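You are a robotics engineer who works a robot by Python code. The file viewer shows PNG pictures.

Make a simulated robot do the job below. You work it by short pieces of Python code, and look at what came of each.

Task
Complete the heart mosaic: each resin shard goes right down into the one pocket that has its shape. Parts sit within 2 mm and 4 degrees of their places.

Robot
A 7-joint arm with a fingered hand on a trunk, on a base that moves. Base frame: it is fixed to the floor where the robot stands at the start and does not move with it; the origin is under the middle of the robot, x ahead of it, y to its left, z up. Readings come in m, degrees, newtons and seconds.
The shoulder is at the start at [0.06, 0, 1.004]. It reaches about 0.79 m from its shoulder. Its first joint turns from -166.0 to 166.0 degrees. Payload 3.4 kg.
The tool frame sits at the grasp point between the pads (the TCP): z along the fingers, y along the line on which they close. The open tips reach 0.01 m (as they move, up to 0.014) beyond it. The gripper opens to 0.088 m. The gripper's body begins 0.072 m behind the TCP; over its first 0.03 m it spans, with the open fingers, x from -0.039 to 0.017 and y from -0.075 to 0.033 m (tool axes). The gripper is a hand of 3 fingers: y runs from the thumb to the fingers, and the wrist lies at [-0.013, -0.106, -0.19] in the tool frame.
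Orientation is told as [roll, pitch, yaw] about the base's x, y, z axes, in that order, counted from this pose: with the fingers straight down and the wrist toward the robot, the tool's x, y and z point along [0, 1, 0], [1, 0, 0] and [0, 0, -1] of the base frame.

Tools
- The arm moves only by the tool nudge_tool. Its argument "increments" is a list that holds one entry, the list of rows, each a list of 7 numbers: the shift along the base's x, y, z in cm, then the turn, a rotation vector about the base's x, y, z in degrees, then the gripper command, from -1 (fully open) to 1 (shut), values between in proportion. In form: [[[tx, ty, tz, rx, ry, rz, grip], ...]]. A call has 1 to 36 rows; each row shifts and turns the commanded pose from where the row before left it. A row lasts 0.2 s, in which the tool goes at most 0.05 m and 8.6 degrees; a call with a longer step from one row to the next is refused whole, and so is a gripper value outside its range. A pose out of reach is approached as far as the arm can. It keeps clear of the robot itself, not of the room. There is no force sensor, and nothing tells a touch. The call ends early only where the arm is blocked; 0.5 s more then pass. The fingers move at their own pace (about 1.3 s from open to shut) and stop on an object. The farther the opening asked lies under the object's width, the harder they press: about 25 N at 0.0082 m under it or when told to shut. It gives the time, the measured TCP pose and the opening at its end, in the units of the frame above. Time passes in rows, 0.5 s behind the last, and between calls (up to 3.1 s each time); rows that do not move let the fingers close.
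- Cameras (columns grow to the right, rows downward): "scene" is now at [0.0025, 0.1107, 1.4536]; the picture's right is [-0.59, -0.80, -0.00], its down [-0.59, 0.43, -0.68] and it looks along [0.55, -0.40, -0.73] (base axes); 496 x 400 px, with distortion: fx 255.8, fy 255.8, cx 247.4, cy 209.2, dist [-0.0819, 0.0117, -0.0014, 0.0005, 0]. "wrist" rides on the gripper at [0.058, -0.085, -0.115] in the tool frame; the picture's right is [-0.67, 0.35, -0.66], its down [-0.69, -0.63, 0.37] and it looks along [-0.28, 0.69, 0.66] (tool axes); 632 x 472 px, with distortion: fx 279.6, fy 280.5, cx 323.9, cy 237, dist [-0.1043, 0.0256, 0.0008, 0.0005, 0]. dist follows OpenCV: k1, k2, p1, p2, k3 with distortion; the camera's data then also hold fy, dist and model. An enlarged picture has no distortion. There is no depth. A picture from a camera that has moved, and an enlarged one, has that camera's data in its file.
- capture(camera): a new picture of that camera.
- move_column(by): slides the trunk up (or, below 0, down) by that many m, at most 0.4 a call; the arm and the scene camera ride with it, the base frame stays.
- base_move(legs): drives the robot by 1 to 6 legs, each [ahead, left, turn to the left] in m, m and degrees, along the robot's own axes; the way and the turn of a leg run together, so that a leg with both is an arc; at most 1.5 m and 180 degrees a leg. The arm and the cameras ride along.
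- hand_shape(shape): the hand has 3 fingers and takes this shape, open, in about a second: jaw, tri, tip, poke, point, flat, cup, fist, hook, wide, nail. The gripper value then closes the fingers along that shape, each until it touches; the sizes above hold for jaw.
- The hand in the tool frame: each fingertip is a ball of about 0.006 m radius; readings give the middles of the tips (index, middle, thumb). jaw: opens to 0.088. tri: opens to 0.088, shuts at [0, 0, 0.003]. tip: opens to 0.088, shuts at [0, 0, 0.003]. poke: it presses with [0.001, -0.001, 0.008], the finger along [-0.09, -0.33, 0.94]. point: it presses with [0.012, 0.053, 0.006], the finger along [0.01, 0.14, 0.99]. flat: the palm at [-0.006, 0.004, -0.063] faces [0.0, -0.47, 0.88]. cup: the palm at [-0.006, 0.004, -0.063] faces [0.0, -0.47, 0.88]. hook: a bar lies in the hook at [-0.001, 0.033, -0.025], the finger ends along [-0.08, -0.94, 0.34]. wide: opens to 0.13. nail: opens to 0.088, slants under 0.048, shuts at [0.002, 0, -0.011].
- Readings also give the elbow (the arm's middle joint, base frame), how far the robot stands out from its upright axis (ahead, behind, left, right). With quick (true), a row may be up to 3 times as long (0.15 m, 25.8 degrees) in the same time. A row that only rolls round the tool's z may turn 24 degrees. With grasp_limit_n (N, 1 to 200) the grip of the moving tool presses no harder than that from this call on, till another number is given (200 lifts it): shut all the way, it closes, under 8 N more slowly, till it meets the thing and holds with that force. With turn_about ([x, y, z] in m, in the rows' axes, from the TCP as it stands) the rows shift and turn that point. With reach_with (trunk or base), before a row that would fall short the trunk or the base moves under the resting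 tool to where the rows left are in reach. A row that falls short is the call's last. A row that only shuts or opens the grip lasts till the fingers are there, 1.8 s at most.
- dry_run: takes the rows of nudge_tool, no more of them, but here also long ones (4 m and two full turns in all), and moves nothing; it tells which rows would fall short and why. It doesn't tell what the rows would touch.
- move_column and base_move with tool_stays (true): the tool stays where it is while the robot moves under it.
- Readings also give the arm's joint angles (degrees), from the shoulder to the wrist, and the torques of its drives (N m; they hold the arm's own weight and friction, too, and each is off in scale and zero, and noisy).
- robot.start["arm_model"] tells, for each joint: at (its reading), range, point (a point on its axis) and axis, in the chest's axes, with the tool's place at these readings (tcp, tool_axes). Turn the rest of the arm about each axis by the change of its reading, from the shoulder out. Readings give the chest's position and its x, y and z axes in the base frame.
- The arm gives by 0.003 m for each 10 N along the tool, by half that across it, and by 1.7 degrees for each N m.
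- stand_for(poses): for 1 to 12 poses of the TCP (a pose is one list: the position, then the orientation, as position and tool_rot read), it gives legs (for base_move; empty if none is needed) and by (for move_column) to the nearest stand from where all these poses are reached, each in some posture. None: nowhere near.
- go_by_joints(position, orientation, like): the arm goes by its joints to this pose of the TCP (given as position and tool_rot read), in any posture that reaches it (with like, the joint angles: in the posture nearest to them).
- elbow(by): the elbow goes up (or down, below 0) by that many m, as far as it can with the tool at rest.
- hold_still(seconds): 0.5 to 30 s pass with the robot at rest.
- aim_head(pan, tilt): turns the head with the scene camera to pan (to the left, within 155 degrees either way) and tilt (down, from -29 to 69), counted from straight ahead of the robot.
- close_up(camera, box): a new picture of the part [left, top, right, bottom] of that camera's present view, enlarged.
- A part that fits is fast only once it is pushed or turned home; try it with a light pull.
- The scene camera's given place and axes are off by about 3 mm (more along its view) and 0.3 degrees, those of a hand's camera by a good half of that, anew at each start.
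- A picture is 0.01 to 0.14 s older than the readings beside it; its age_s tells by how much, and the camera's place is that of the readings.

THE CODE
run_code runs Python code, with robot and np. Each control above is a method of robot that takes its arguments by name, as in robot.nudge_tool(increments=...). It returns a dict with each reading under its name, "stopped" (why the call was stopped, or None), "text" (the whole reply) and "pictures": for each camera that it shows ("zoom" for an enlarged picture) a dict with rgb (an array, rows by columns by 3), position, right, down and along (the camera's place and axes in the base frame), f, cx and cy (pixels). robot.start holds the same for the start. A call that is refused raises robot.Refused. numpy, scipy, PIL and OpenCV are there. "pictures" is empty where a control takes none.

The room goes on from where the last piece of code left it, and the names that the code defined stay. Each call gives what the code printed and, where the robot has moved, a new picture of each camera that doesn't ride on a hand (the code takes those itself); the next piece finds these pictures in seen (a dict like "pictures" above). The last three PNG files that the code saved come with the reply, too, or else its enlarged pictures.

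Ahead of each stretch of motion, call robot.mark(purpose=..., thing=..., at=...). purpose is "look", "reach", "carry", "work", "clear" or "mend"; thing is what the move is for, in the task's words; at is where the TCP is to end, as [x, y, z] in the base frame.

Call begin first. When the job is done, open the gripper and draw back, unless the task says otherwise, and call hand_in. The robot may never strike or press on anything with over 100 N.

Request:
begin()

```text
The code runs in /workdir/runs/start0.
t: 0.0
position: [0.1111, -0.3454, 1.0558]
tool_rot: [-0.1, 0.0, 0.0]
grip_width: 0.0875
shape: jaw
fingertips: [[0.0058, 0.0484, 0.0031], [-0.0099, 0.05, 0.0029], [-0.0003, -0.0498, 0.0011]]
joint angles: [-10.1, -14.1, -98.6, 95.6, 23.2, 82.1, -92.2]
joint torques: [-0.07, 1.65, 2.13, -4.12, 0.65, 0.05, 0.05]
elbow: [-0.0008, -0.0459, 1.2553]
trunk travel left (down, up): [-0.477, 0.113]
robot x, y, heading: [-0.0003, -0.0013, 0.0]
stands out: [0.245, 0.245, 0.237, 0.394]
chest position: [-0.0017, 0.0008, 1.0028]
chest axes: [[1.0, 0.0, 0.0011], [0.0, 1.0, 0.0], [-0.0011, 0.0, 1.0]]
head pan, tilt: [-36.5, 47.0]
at 0 s; pictures: scene
```

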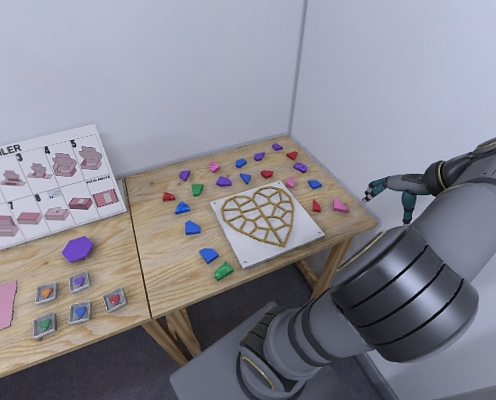

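```python
import os, json
from PIL import Image
print({k:(v if k!='pictures' else None) for k,v in robot.start.items()})
p=robot.start['pictures']['scene']
print({k:v for k,v in p.items() if k!='rgb'})
r=robot.close_up(camera='scene',box=[150,125,360,295])
z=r['pictures']['zoom']
print({k:v for k,v in z.items() if k!='rgb'}, z['rgb'].shape)
print(r['text'])
```

```text
{'stopped': None, 'text': 't: 0.0\nposition: [0.1111, -0.3454, 1.0558]\ntool_rot: [-0.1, 0.0, 0.0]\ngrip_width: 0.0875\nshape: jaw\nfingertips: [[0.0058, 0.0484, 0.0031], [-0.0099, 0.05, 0.0029], [-0.0003, -0.0498, 0.0011]]\njoint angles: [-10.1, -14.1, -98.6, 95.6, 23.2, 82.1, -92.2]\njoint torques: [-0.07, 1.65, 2.13, -4.12, 0.65, 0.05, 0.05]\nelbow: [-0.0008, -0.0459, 1.2553]\ntrunk travel left (down, up): [-0.477, 0.113]\nrobot x, y, heading: [-0.0003, -0.0013, 0.0]\nstands out: [0.245, 0.245, 0.237, 0.394]\nchest position: [-0.0017, 0.0008, 1.0028]\nchest axes: [[1.0, 0.0, 0.0011], [0.0, 1.0, 0.0], [-0.0011, 0.0, 1.0]]\nhead pan, tilt: [-36.5, 47.0]', 't': 0.0, 'position': [0.1111, -0.3454, 1.0558], 'tool_rot': [-0.1, 0.0, 0.0], 'grip_width': 0.0875, 'shape': 'jaw', 'fingertips': [[0.0058, 0.0484, 0.0031], [-0.0099, 0.05, 0.0029], [-0.0003, -0.0498, 0.0011]], 'joint angles': [-10.1, -14.1, -98.6, 95.6, 23.2, 82.1, -92.2], 'joint torques': [-0.07, 1.65, 2.13, -4.12, 0.65, 0.05, 0.05], 'elbow': [-0.0008, -0.0459, 1.2553], 'trunk travel left (down, up)': [-0.477, 0.113], 'robot x, y, heading': [-0.0003, -0.0013, 0.0], 'stands out': [0.245, 0.245, 0.237, 0.394], 'chest position': [-0.0017, 0.0008, 1.0028], 'chest axes': [[1.0, 0.0, 0.0011], [0.0, 1.0, 0.0], [-0.0011, 0.0, 1.0]], 'head pan, tilt': [-36.5, 47.0], 'pictures': None, 'arm_model': {'at': [-10.08, -14.1, -98.65, 95.64, 23.24, 82.06, -92.17], 'range':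 [[-164.0, 164.0], [-84.0, 118.0], [-147.0, 147.0], [2.0, 147.0], [-164.0, 164.0], [-115.0, 115.0], [-172.0, 172.0]], 'point': [[0.0609, 0.0, -0.1532], [0.0611, 0.0, 0.0003], [0.0424, -0.0034, 0.0761], [-0.0001, -0.0453, 0.2516], [-0.0029, -0.1486, 0.2715], [0.0083, -0.3576, 0.2436], [0.0503, -0.3577, 0.1876]], 'axis': [[-0.0011, 0.0, -1.0], [-0.1751, 0.9846, 0.0002], [-0.2388, -0.0427, 0.9701], [0.9706, 0.0199, 0.2398], [0.0528, -0.9899, -0.1318], [0.7993, -0.0372, 0.5998], [0.6002, -0.001, -0.7998]], 'slides': [False, False, False, False, False, False, False], 'tcp': [0.1138, -0.3452, 0.0536], 'tool_axes': [[0.0001, 1.0, -0.0012], [1.0, -0.0001, -0.002], [-0.002, -0.0012, -1.0]]}}
{'position': array([0.0025, 0.1107, 1.4536]), 'right': array([-5.942e-01, -8.043e-01, -6.000e-04]), 'down': array([-0.5879,  0.4348, -0.6821]), 'along': array([ 0.5489, -0.4049, -0.7313]), 'f': 255.8, 'cx': 247.4, 'cy': 209.2, 'fy': 255.8, 'dist': array([-0.0819,  0.0117, -0.0014,  0.0005,  0.    ]), 'model': 'radial', 'age_s': 0.026}
{'position': array([0.0025, 0.1107, 1.4536]), 'right': array([-5.942e-01, -8.043e-01, -6.000e-04]), 'down': array([-0.5879,  0.4348, -0.6821]), 'along': array([ 0.5489, -0.4049, -0.7313]), 'f': 578.7, 'cx': 230.1, 'cy': 194.6, 'age_s': 0.026} (394, 496, 3)
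2.26 times; it has an f, cx and cy of its own
at 0 s; pictures: 002_zoom.png
```

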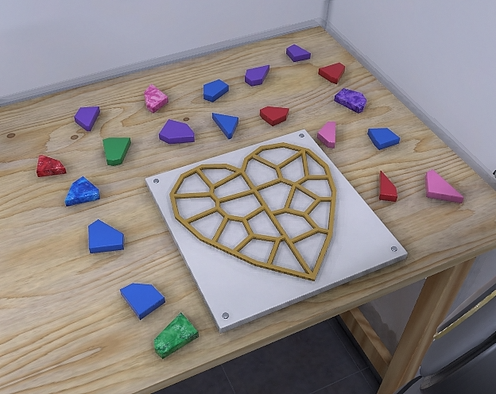

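```python
r=robot.close_up(camera='scene',box=[212,178,312,262])
z=r['pictures']['zoom']
print({k:v for k,v in z.items() if k!='rgb'}, z['rgb'].shape)
Image.fromarray(z['rgb']).resize((1240,int(z['rgb'].shape[0]*1240/z['rgb'].shape[1])),Image.LANCZOS).save('a.png')
r=robot.capture(camera='wrist')
z=r['pictures']['wrist']
print({k:v for k,v in z.items() if k!='rgb'}, z['rgb'].shape)
Image.fromarray(z['rgb']).save('b.png')
```

```text
{'position': array([0.0025, 0.1107, 1.4536]), 'right': array([-5.942e-01, -8.043e-01, -6.000e-04]), 'down': array([-0.5879,  0.4348, -0.6821]), 'along': array([ 0.5489, -0.4049, -0.7313]), 'f': 1191.6, 'cx': 178.9, 'cy': 145.9, 'age_s': 0.026} (394, 496, 3)
{'position': array([ 0.0265, -0.2876,  1.1722]), 'right': array([ 0.3481, -0.6692,  0.6564]), 'down': array([-0.6303, -0.6855, -0.3645]), 'along': array([ 0.694 , -0.2868, -0.6604]), 'f': 279.6, 'cx': 323.9, 'cy': 237.0, 'fy': 280.5, 'dist': array([-0.1043,  0.0256,  0.0008,  0.0005,  0.    ]), 'model': 'radial', 'age_s': 0.04} (472, 632, 3)
at 0 s; pictures: a.png, b.png
```

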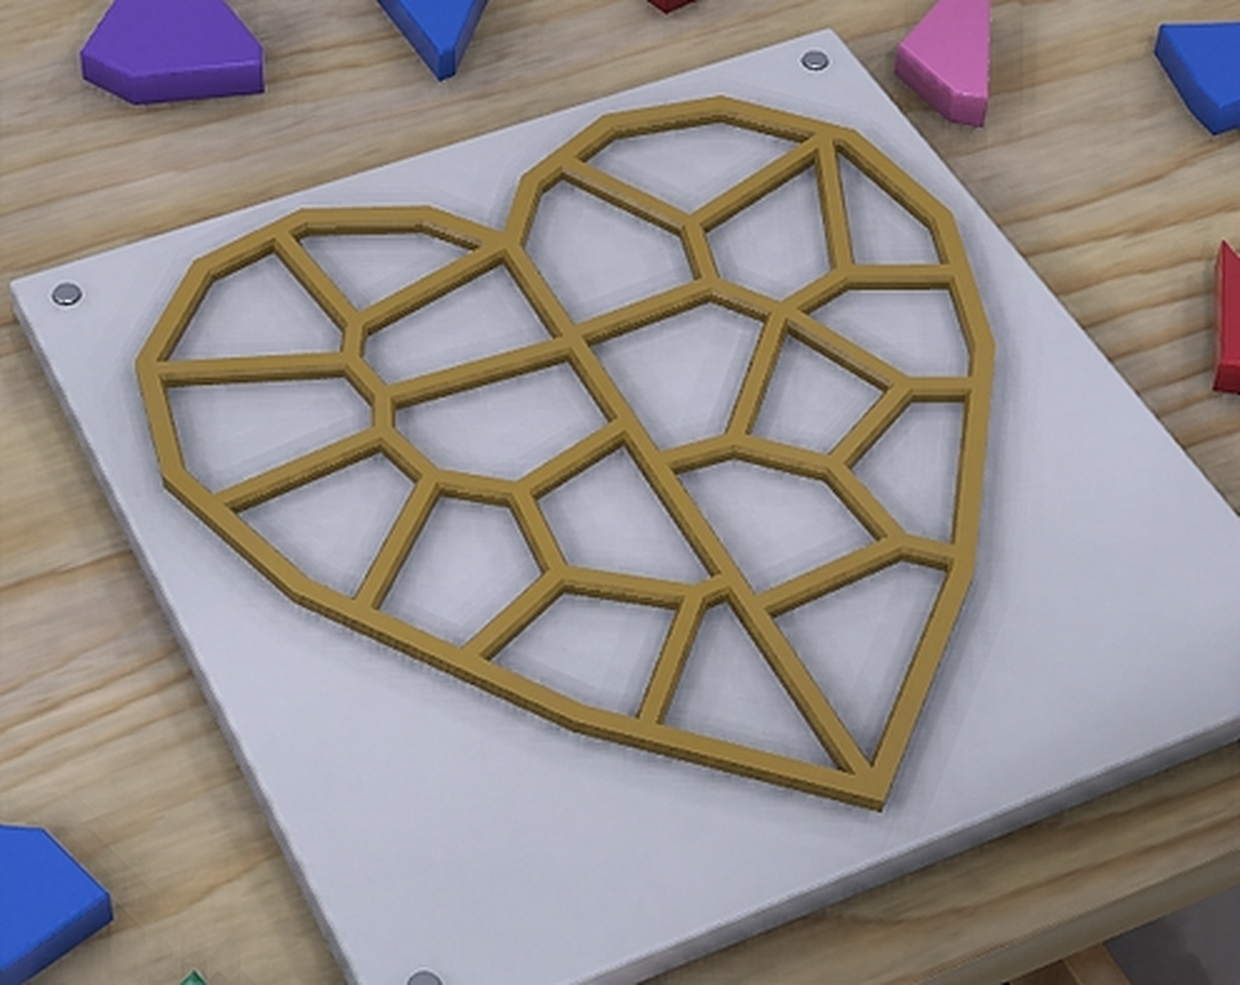

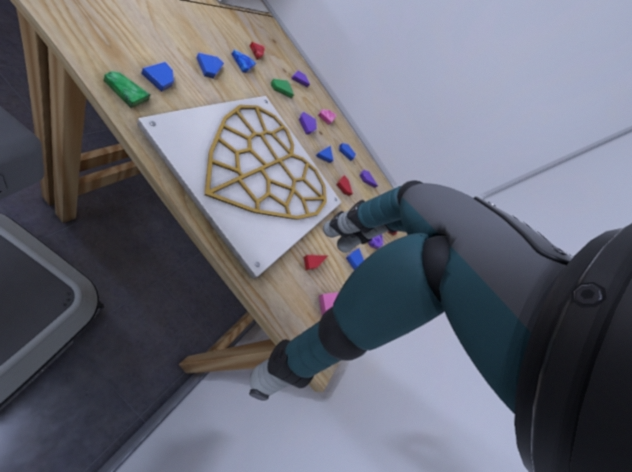

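```python
import cv2
from scipy.spatial.transform import Rotation as Rot
from scipy import optimize, ndimage
def camR(p):
    R=np.array([p['right'],p['down'],p['along']],float)
    u,s,vt=np.linalg.svd(R); return u@vt
def proj(p,X):
    X=np.asarray(X,float); sh=X.shape[:-1]
    c=(X.reshape(-1,3)-p['position'])@camR(p).T
    x=c[:,0]/c[:,2]; y=c[:,1]/c[:,2]
    if 'dist' in p and p['dist'] is not None:
        k1,k2,p1,p2,k3=p['dist']; r2=x*x+y*y
        g=1+k1*r2+k2*r2**2+k3*r2**3
        x,y=x*g+2*p1*x*y+p2*(r2+2*x*x), y*g+p1*(r2+2*y*y)+2*p2*x*y
    return np.stack([p['f']*x+p['cx'],p.get('fy',p['f'])*y+p['cy']],-1).reshape(sh+(2,))
def ray(p,uv):
    uv=np.asarray(uv,float).reshape(-1,2)
    K=np.array([[p['f'],0,p['cx']],[0,p.get('fy',p['f']),p['cy']],[0,0,1]])
    d=np.array(p['dist'],float) if 'dist' in p else np.zeros(5)
    n=cv2.undistortPointsIter(uv.reshape(-1,1,2),K,d,None,None,(cv2.TERM_CRITERIA_COUNT|cv2.TERM_CRITERIA_EPS,50,1e-10)).reshape(-1,2)
    v=np.c_[n,np.ones(len(n))]@camR(p)
    return v/np.linalg.norm(v,axis=1,keepdims=True)
def onz(p,uv,z):
    v=ray(p,uv); t=(z-p['position'][2])/v[:,2]
    return p['position']+v*t[:,None]
def tri(ps,uvs):
    A=np.zeros((3,3));b=np.zeros(3);rs=[]
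    for p,uv in zip(ps,uvs):
        v=ray(p,uv)[0];M=np.eye(3)-np.outer(v,v);A+=M;b+=M@p['position'];rs.append((M,p['position']))
    X=np.linalg.solve(A,b)
    return X,[np.linalg.norm(M@(X-o)) for M,o in rs]
def save(im,name,s=1):
    im=Image.fromarray(im)
    if s!=1: im=im.resize((int(im.width*s),int(im.height*s)),Image.LANCZOS)
    im.save(name)
zs=robot.close_up(camera='scene',box=[205,172,330,272])['pictures']['zoom']
zw=robot.close_up(camera='wrist',box=[125,85,365,280])['pictures']['zoom']
save(zs['rgb'],'a.png',2); save(zw['rgb'],'b.png',2)
print({k:v for k,v in zw.items() if k!='rgb'}, zw['rgb'].shape)
```

```text
{'position': array([ 0.0265, -0.2876,  1.1722]), 'right': array([ 0.3481, -0.6692,  0.6564]), 'down': array([-0.6303, -0.6855, -0.3645]), 'along': array([ 0.694 , -0.2868, -0.6604]), 'f': 630.4, 'cx': 511.2, 'cy': 370.6, 'age_s': 0.04} (472, 632, 3)
at 0 s; pictures: a.png, b.png
```

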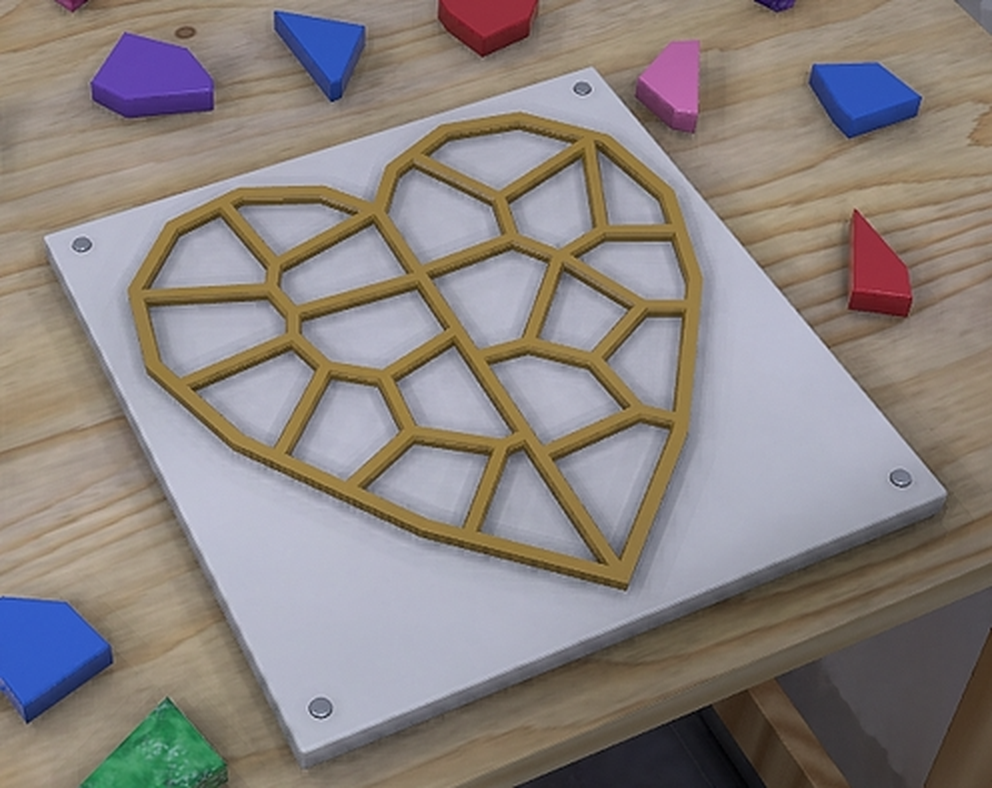

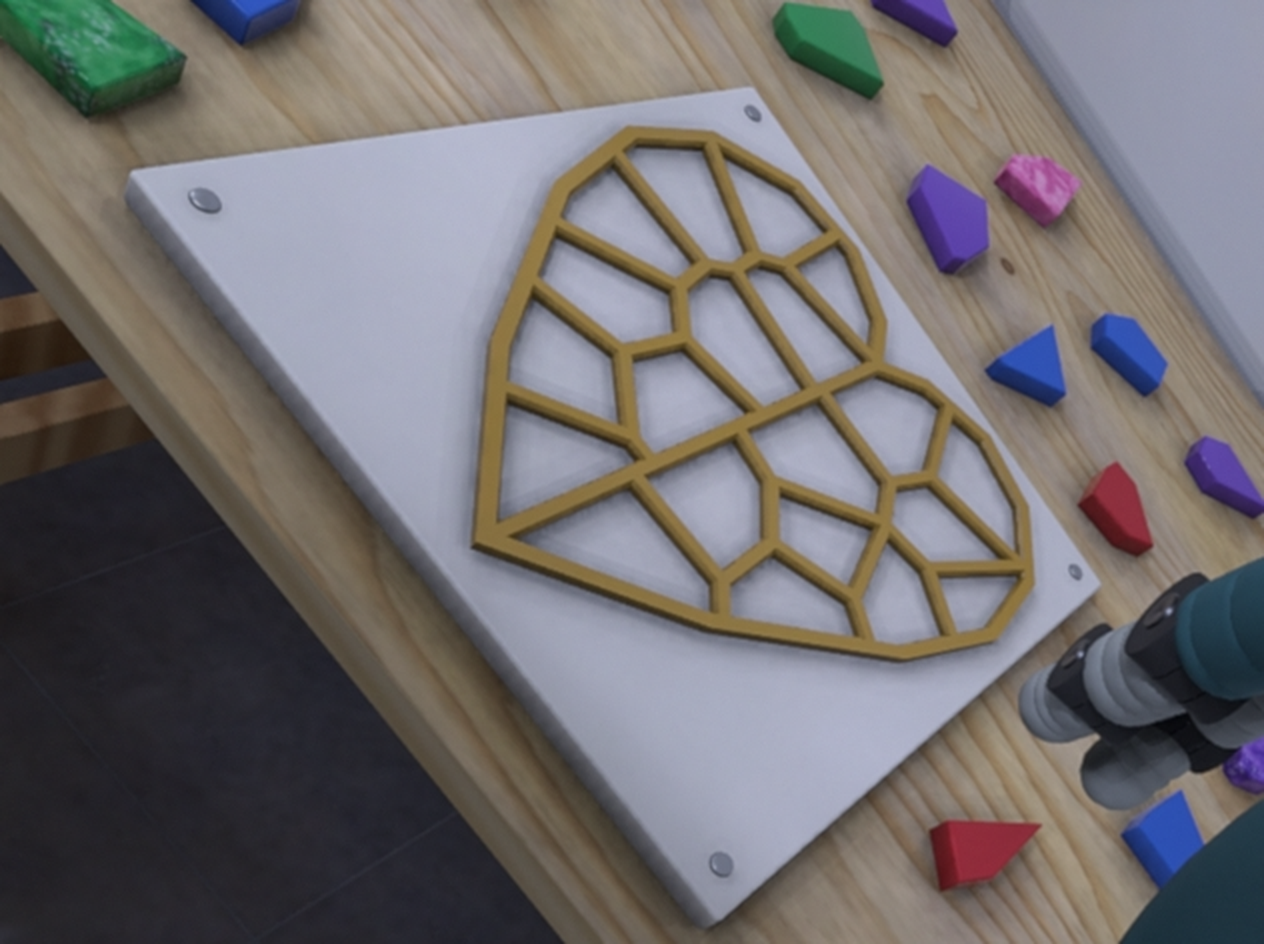

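```python
S=np.array([[82,244],[582,89],[900,477],[320,708],[625,578]]); W=np.array([[753,113],[1075,571],[721,864],[205,200],[478,540]])
S=(S+.5)/2-.5; W=(W+.5)/2-.5
P=[]
for s,w in zip(S,W):
    X,e=tri([zs,zw],[s,w]); print(X.round(4),np.round(e,4)); P.append(X)
P=np.array(P)
print([np.linalg.norm(P[i]-P[(i+1)%4]).round(4) for i in range(4)])
```

```text
[ 0.5792 -0.171   0.8071] [0.0013 0.0013]
[ 0.529  -0.4281  0.8029] [0.0004 0.0004]
[ 0.2674 -0.3725  0.8025] [0.0025 0.0025]
[ 0.3182 -0.115   0.8088] [0.0024 0.0024]
[ 0.2925 -0.2427  0.8116] [0.0031 0.0031]
[np.float64(0.262), np.float64(0.2674), np.float64(0.2625), np.float64(0.2669)]
at 0 s; pictures: none, as the robot has not moved
```

```python
def tiles(camera,x0,y0,x1,y1,w,h,ov=0.15):
    out=[]
    nx=max(1,int(np.ceil((x1-x0-w)/(w*(1-ov))))+1); ny=max(1,int(np.ceil((y1-y0-h)/(h*(1-ov))))+1)
    for a in np.linspace(x0,x1-w,nx):
        for b in np.linspace(y0,y1-h,ny):
            out.append(robot.close_up(camera=camera,box=[int(a),int(b),int(a)+w,int(b)+h])['pictures']['zoom'])
    return out
T0=tiles('scene',150,130,362,292,82,66)
print(len(T0),T0[0]['f'],T0[0]['rgb'].shape)
def ortho(ts,z,xr,yr,res):
    # image up = +x, image left = +y
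    xs=np.arange(xr[1],xr[0],-res); ys=np.arange(yr[1],yr[0],-res)
    X=np.stack(np.broadcast_arrays(xs[:,None],ys[None,:],z),-1)
    acc=np.zeros(X.shape,np.float32); ws=np.zeros(X.shape[:2],np.float32)
    for t in ts:
        uv=proj(t,X).astype(np.float32); H,Wd=t['rgb'].shape[:2]
        w=np.clip(np.minimum(np.minimum(uv[...,0],Wd-1-uv[...,0]),np.minimum(uv[...,1],H-1-uv[...,1])),0,None)**2
        acc+=cv2.remap(t['rgb'],uv[...,0],uv[...,1],cv2.INTER_CUBIC).astype(np.float32)*w[...,None]; ws+=w
    return (acc/np.maximum(ws,1e-6)[...,None]).clip(0,255).astype(np.uint8)
O=ortho(T0,0.805,(0.22,0.80),(-0.62,0.05),0.0005)
save(O,'a.png'); print(O.shape)
```

```text
9 1493.7 (394, 496, 3)
(1161, 1340, 3)
at 0 s; pictures: a.png
```

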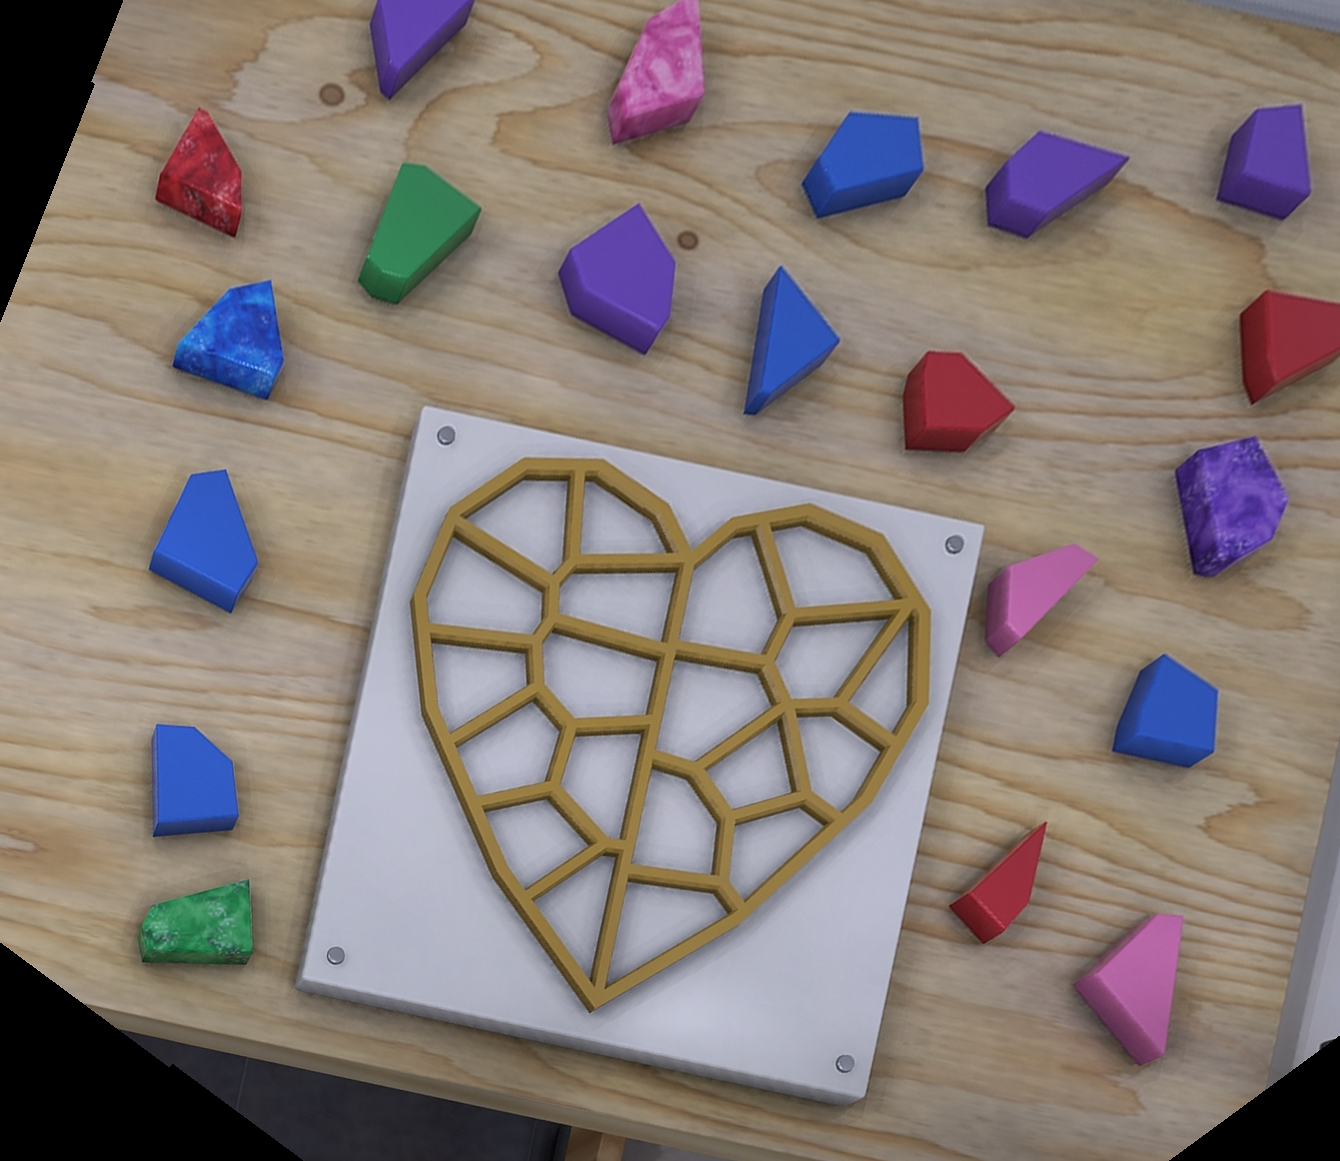

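```python
full=robot.capture(camera='scene')['pictures']['scene']
T1=tiles('scene',100,100,400,330,165,133)
O=ortho(T1,0.795,(0.10,1.0),(-0.85,0.25),0.001)
im=O.copy()
for x in np.arange(0.1,1.01,0.1):
    r=int(round((1.0-x)/0.001)); cv2.line(im,(0,r),(im.shape[1],r),(0,0,0),1); cv2.putText(im,'%.1f'%x,(2,r-2),0,0.5,(255,255,0),1)
for y in np.arange(-0.8,0.21,0.1):
    c=int(round((0.25-y)/0.001)); cv2.line(im,(c,0),(c,im.shape[0]),(0,0,0),1); cv2.putText(im,'%.1f'%y,(c+2,14),0,0.5,(255,255,0),1)
save(im,'a.png')
save(full['rgb'],'b.png',2.4)
```

```text
at 0 s; pictures: a.png, b.png
```

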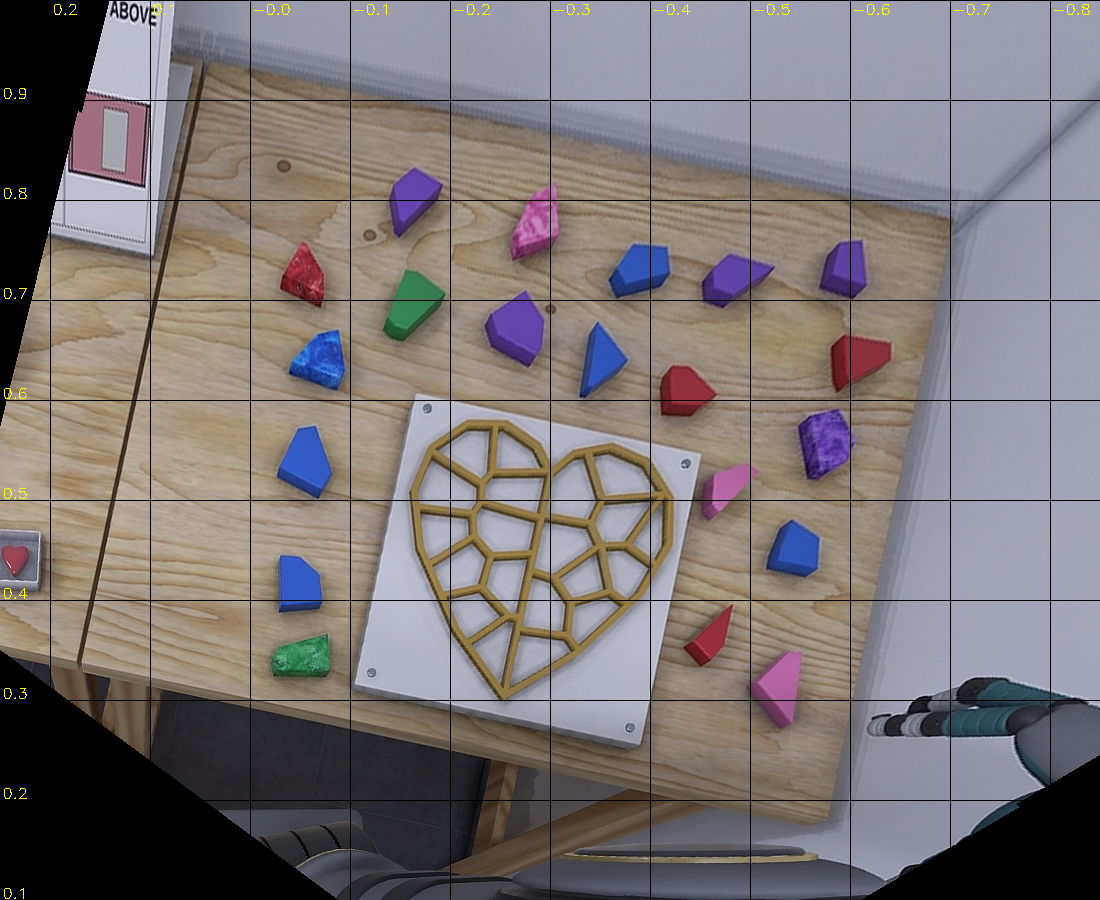

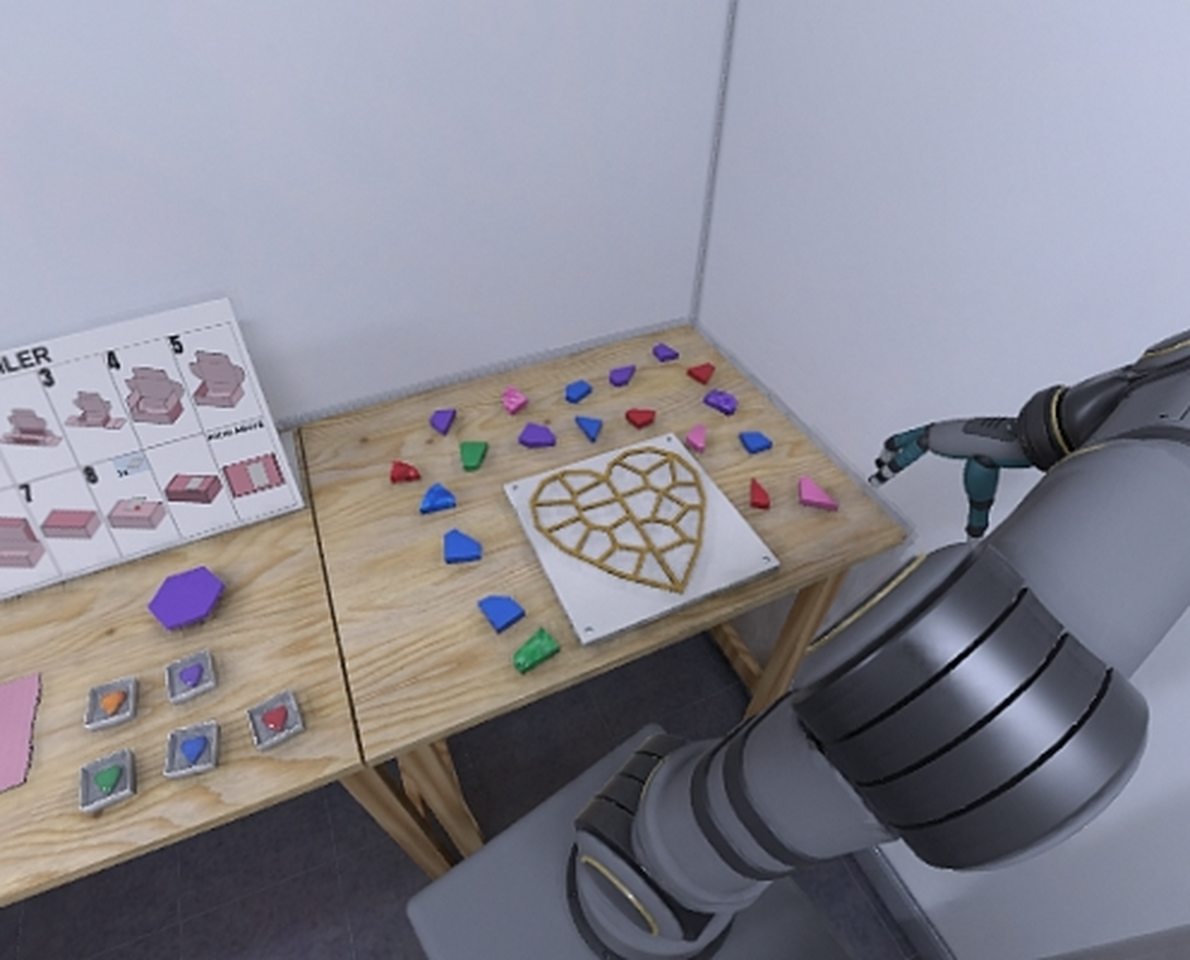

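```python
h1=robot.close_up(camera='scene',box=[355,155,455,235])['pictures']['zoom']; save(h1['rgb'],'a.png',2)
h2=robot.close_up(camera='wrist',box=[230,170,530,410])['pictures']['zoom']; save(h2['rgb'],'b.png',2)
h3=robot.close_up(camera='wrist',box=[305,190,411,269])['pictures']['zoom']; save(h3['rgb'],'c.png',1.5)
print([m for m in dir(robot) if not m.startswith('_')])
```

```text
['Refused', 'start']
at 0 s; pictures: a.png, b.png, c.png
```

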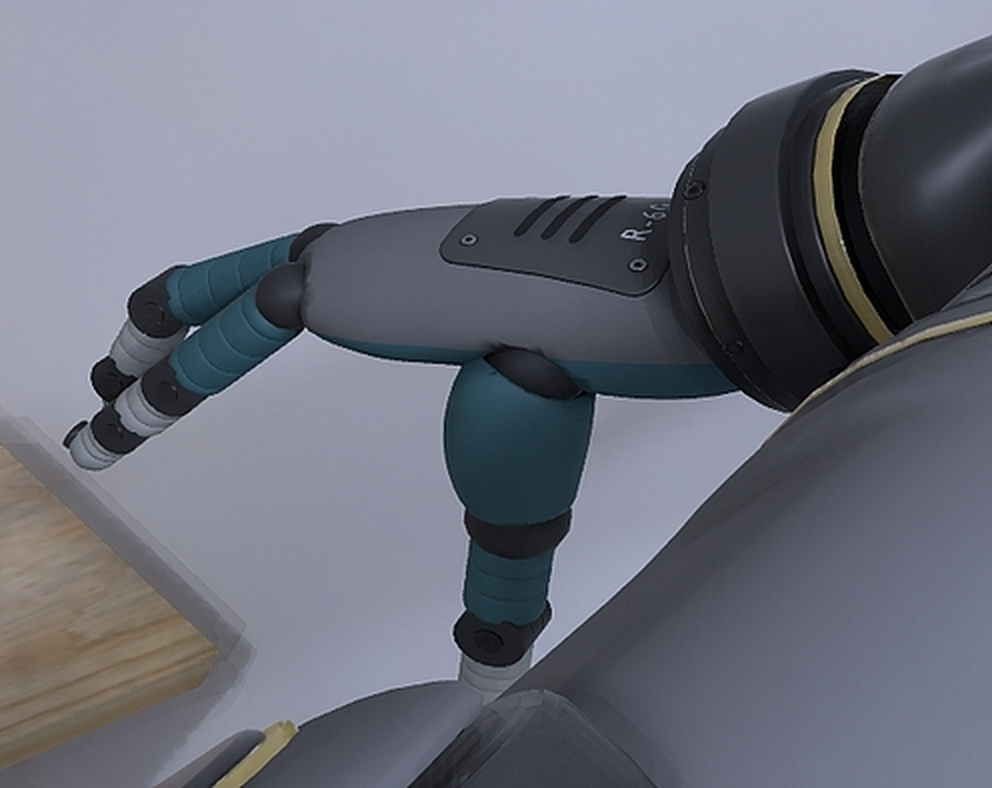

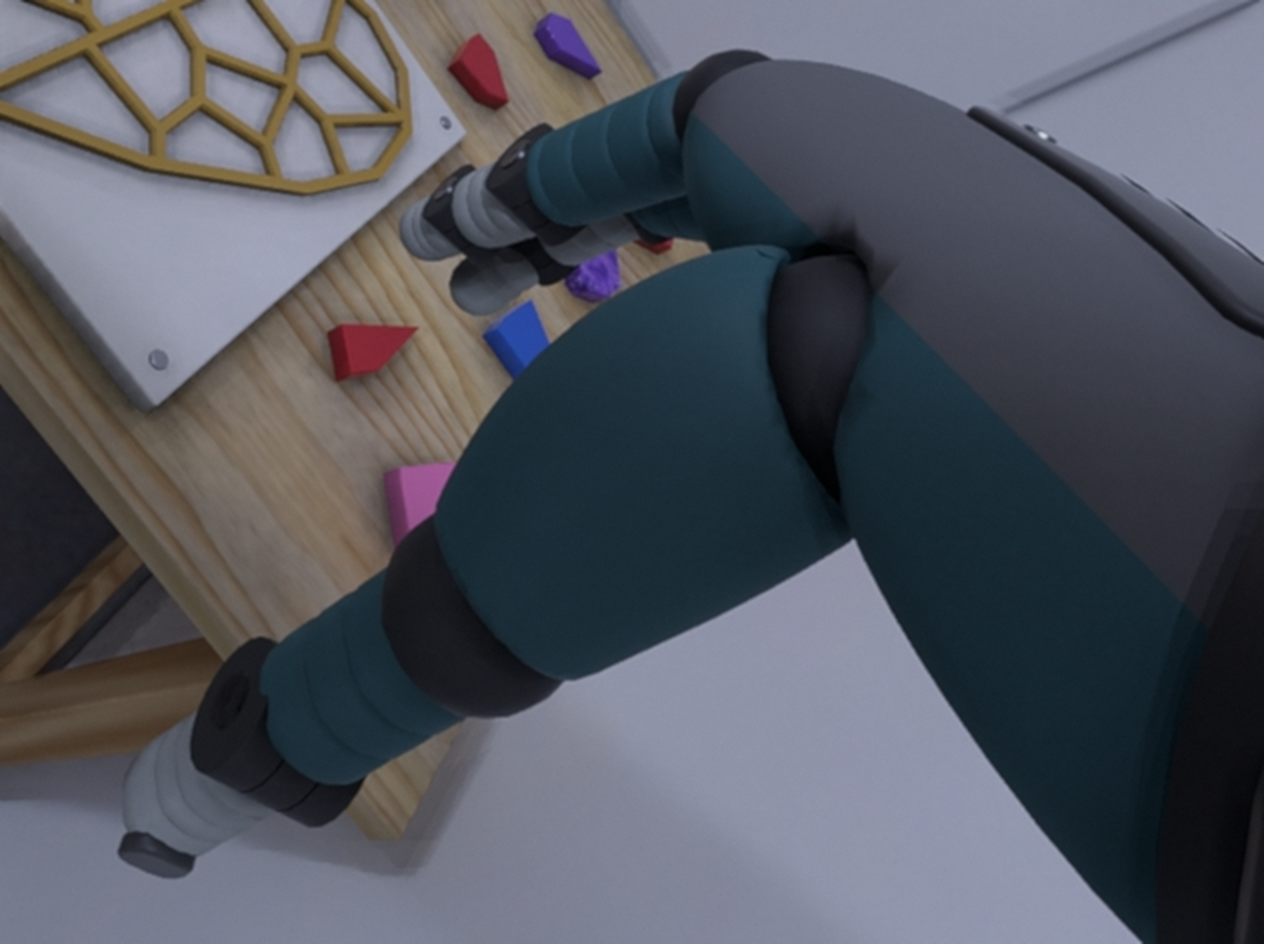

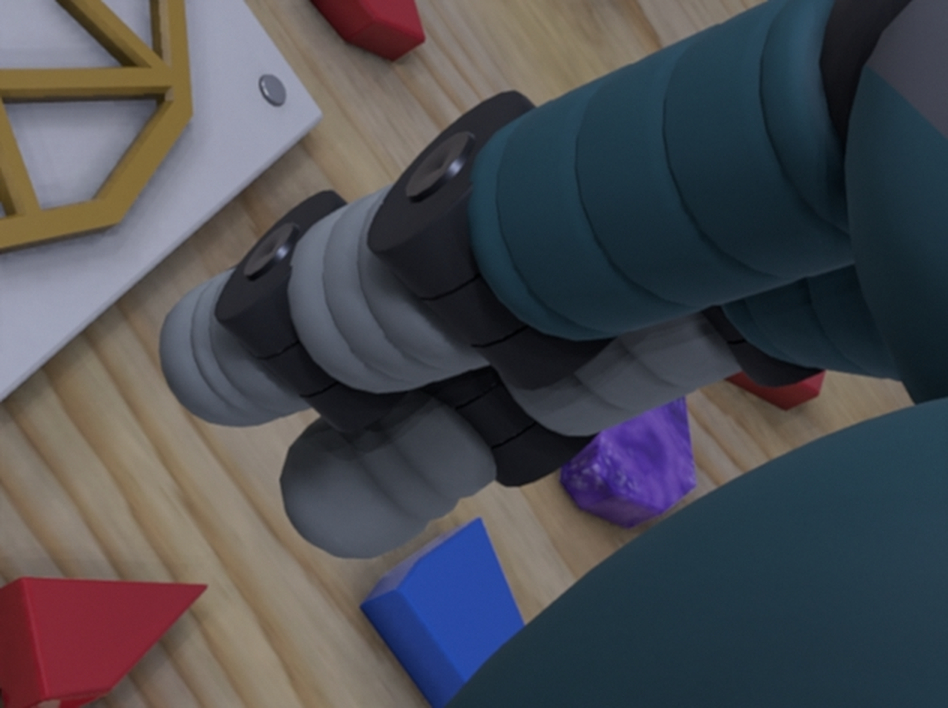

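```python
XR=(0.28,0.59);YR=(-0.44,-0.14);RES=0.00025
OH=ortho(T0,0.805,XR,YR,RES)
hsv=cv2.cvtColor(OH,cv2.COLOR_RGB2HSV)
gold=(OH[...,0].astype(int)-OH[...,2])>18
lab,n=ndimage.label(~gold)
im=OH.copy(); PK0=[]
for i in range(1,n+1):
    m=(lab==i); a=m.sum()*RES**2*1e6
    if 400<a<3000:
        c=max(cv2.findContours(m.astype(np.uint8),cv2.RETR_EXTERNAL,cv2.CHAIN_APPROX_NONE)[0],key=len)
        ap=cv2.approxPolyDP(cv2.convexHull(c),2.8,True).reshape(-1,2)
        cv2.polylines(im,[ap],True,(255,0,0),1)
        for q in ap: cv2.circle(im,tuple(int(v) for v in q),3,(0,0,255),-1)
        cv2.putText(im,'%d:%d'%(len(PK0),len(ap)),tuple(int(v) for v in ap.mean(0)-[20,0]),0,0.7,(0,0,0),2)
        PK0.append(ap); print(len(PK0)-1,int(a),ap.tolist())
save(im,'a.png')
```

```text
0 1436 [[174, 194], [283, 120], [366, 120], [374, 125], [364, 277], [361, 286], [344, 304], [199, 215]]
1 1000 [[411, 124], [429, 125], [538, 199], [568, 253], [569, 263], [402, 265]]
2 1558 [[786, 223], [840, 211], [970, 266], [1019, 342], [1024, 356], [833, 372]]
3 1986 [[740, 231], [794, 397], [764, 462], [747, 464], [601, 438], [600, 424], [628, 299], [700, 238]]
4 1792 [[145, 235], [149, 234], [323, 346], [321, 399], [304, 425], [99, 402], [94, 356]]
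5 1475 [[589, 306], [560, 439], [358, 382], [361, 332], [385, 307]]
6 1422 [[1012, 399], [906, 552], [860, 555], [821, 552], [791, 479], [824, 414]]
7 837 [[1055, 403], [1053, 571], [1028, 617], [1020, 621], [940, 562], [1024, 441]]
8 1774 [[339, 428], [349, 425], [548, 480], [552, 488], [531, 584], [520, 588], [389, 593], [329, 524], [325, 450]]
9 1412 [[103, 449], [110, 445], [288, 467], [293, 527], [139, 622], [116, 569]]
10 1880 [[552, 655], [591, 480], [746, 505], [754, 510], [780, 572], [630, 679]]
11 1509 [[305, 563], [357, 621], [330, 718], [310, 726], [195, 749], [155, 653]]
12 1212 [[838, 593], [902, 593], [999, 663], [952, 749], [922, 779], [864, 739], [836, 605]]
13 1055 [[793, 605], [821, 741], [791, 753], [704, 775], [654, 701]]
14 1387 [[517, 626], [521, 634], [479, 833], [459, 833], [362, 728], [392, 633]]
15 1571 [[545, 699], [610, 718], [670, 802], [673, 814], [662, 905], [631, 904], [504, 885]]
16 1307 [[331, 758], [414, 850], [289, 935], [256, 891], [211, 785], [215, 781]]
17 1150 [[885, 809], [881, 817], [730, 956], [723, 954], [698, 919], [708, 823], [713, 810], [834, 775]]
18 1218 [[447, 870], [465, 873], [469, 879], [418, 1115], [311, 968], [309, 960]]
19 1601 [[693, 983], [691, 989], [453, 1128], [490, 945], [498, 923], [661, 945]]
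at 0 s; pictures: a.png
```

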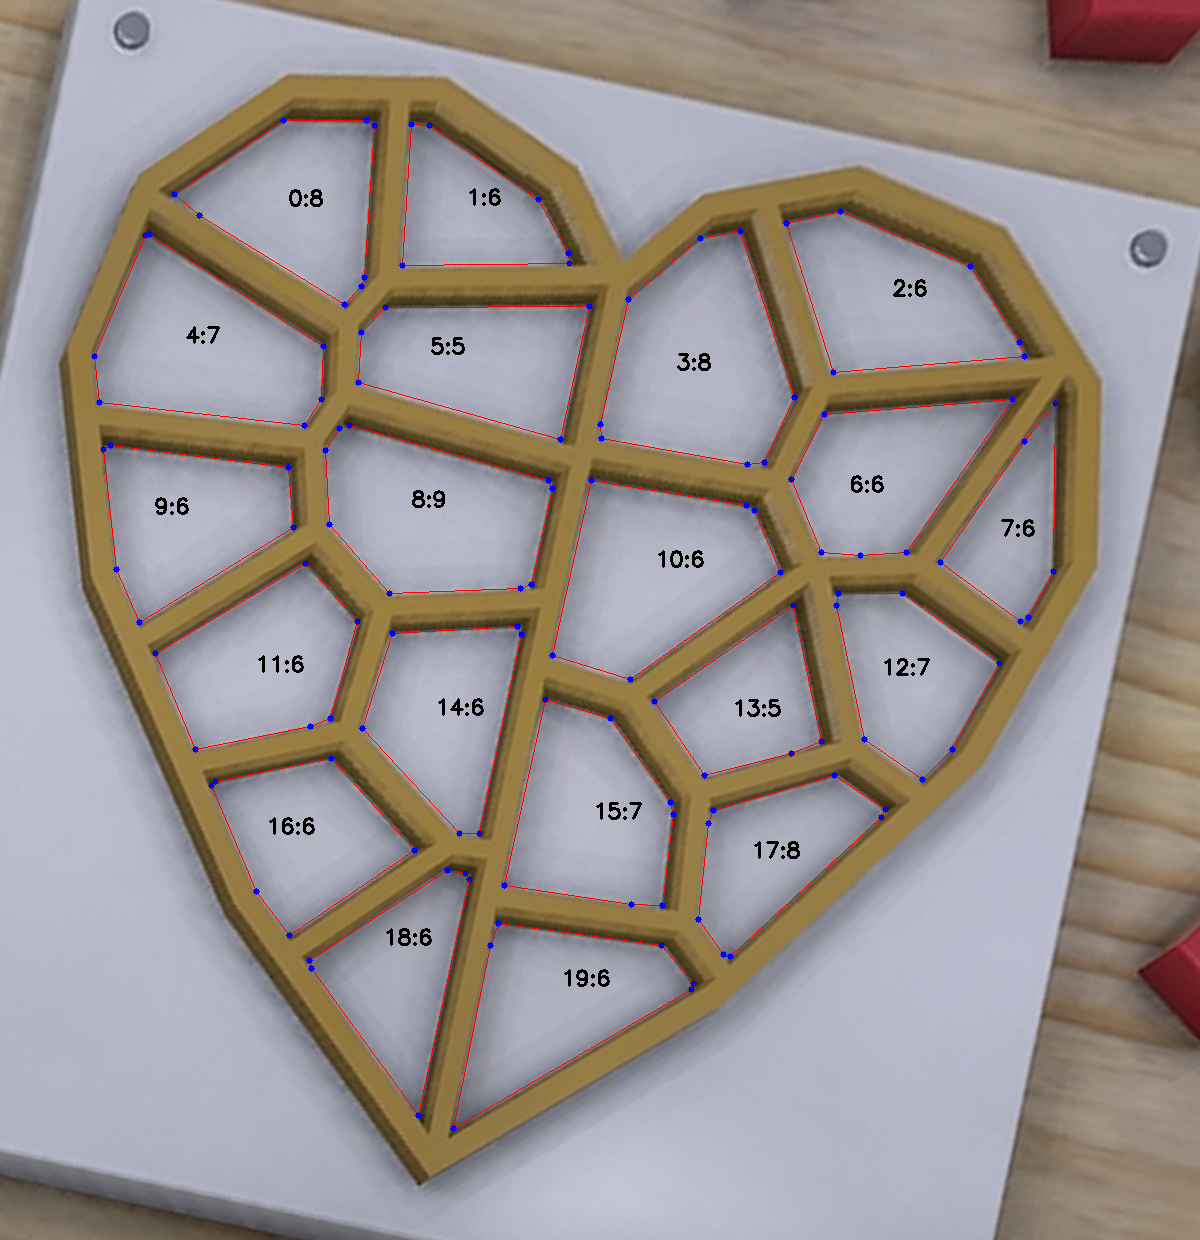

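```python
a=robot.close_up(camera='wrist',box=[200,140,280,200])['pictures']['zoom']; save(a['rgb'],'a.png',2)
b=robot.close_up(camera='wrist',box=[98,52,188,119])['pictures']['zoom']; save(b['rgb'],'b.png',2)
c=robot.close_up(camera='scene',box=[195,240,255,288])['pictures']['zoom']; save(c['rgb'],'c.png',2)
print(a['f'],b['f'],c['f'])
```

```text
2096.2 1626.7 2060.1
at 0 s; pictures: a.png, b.png, c.png
```

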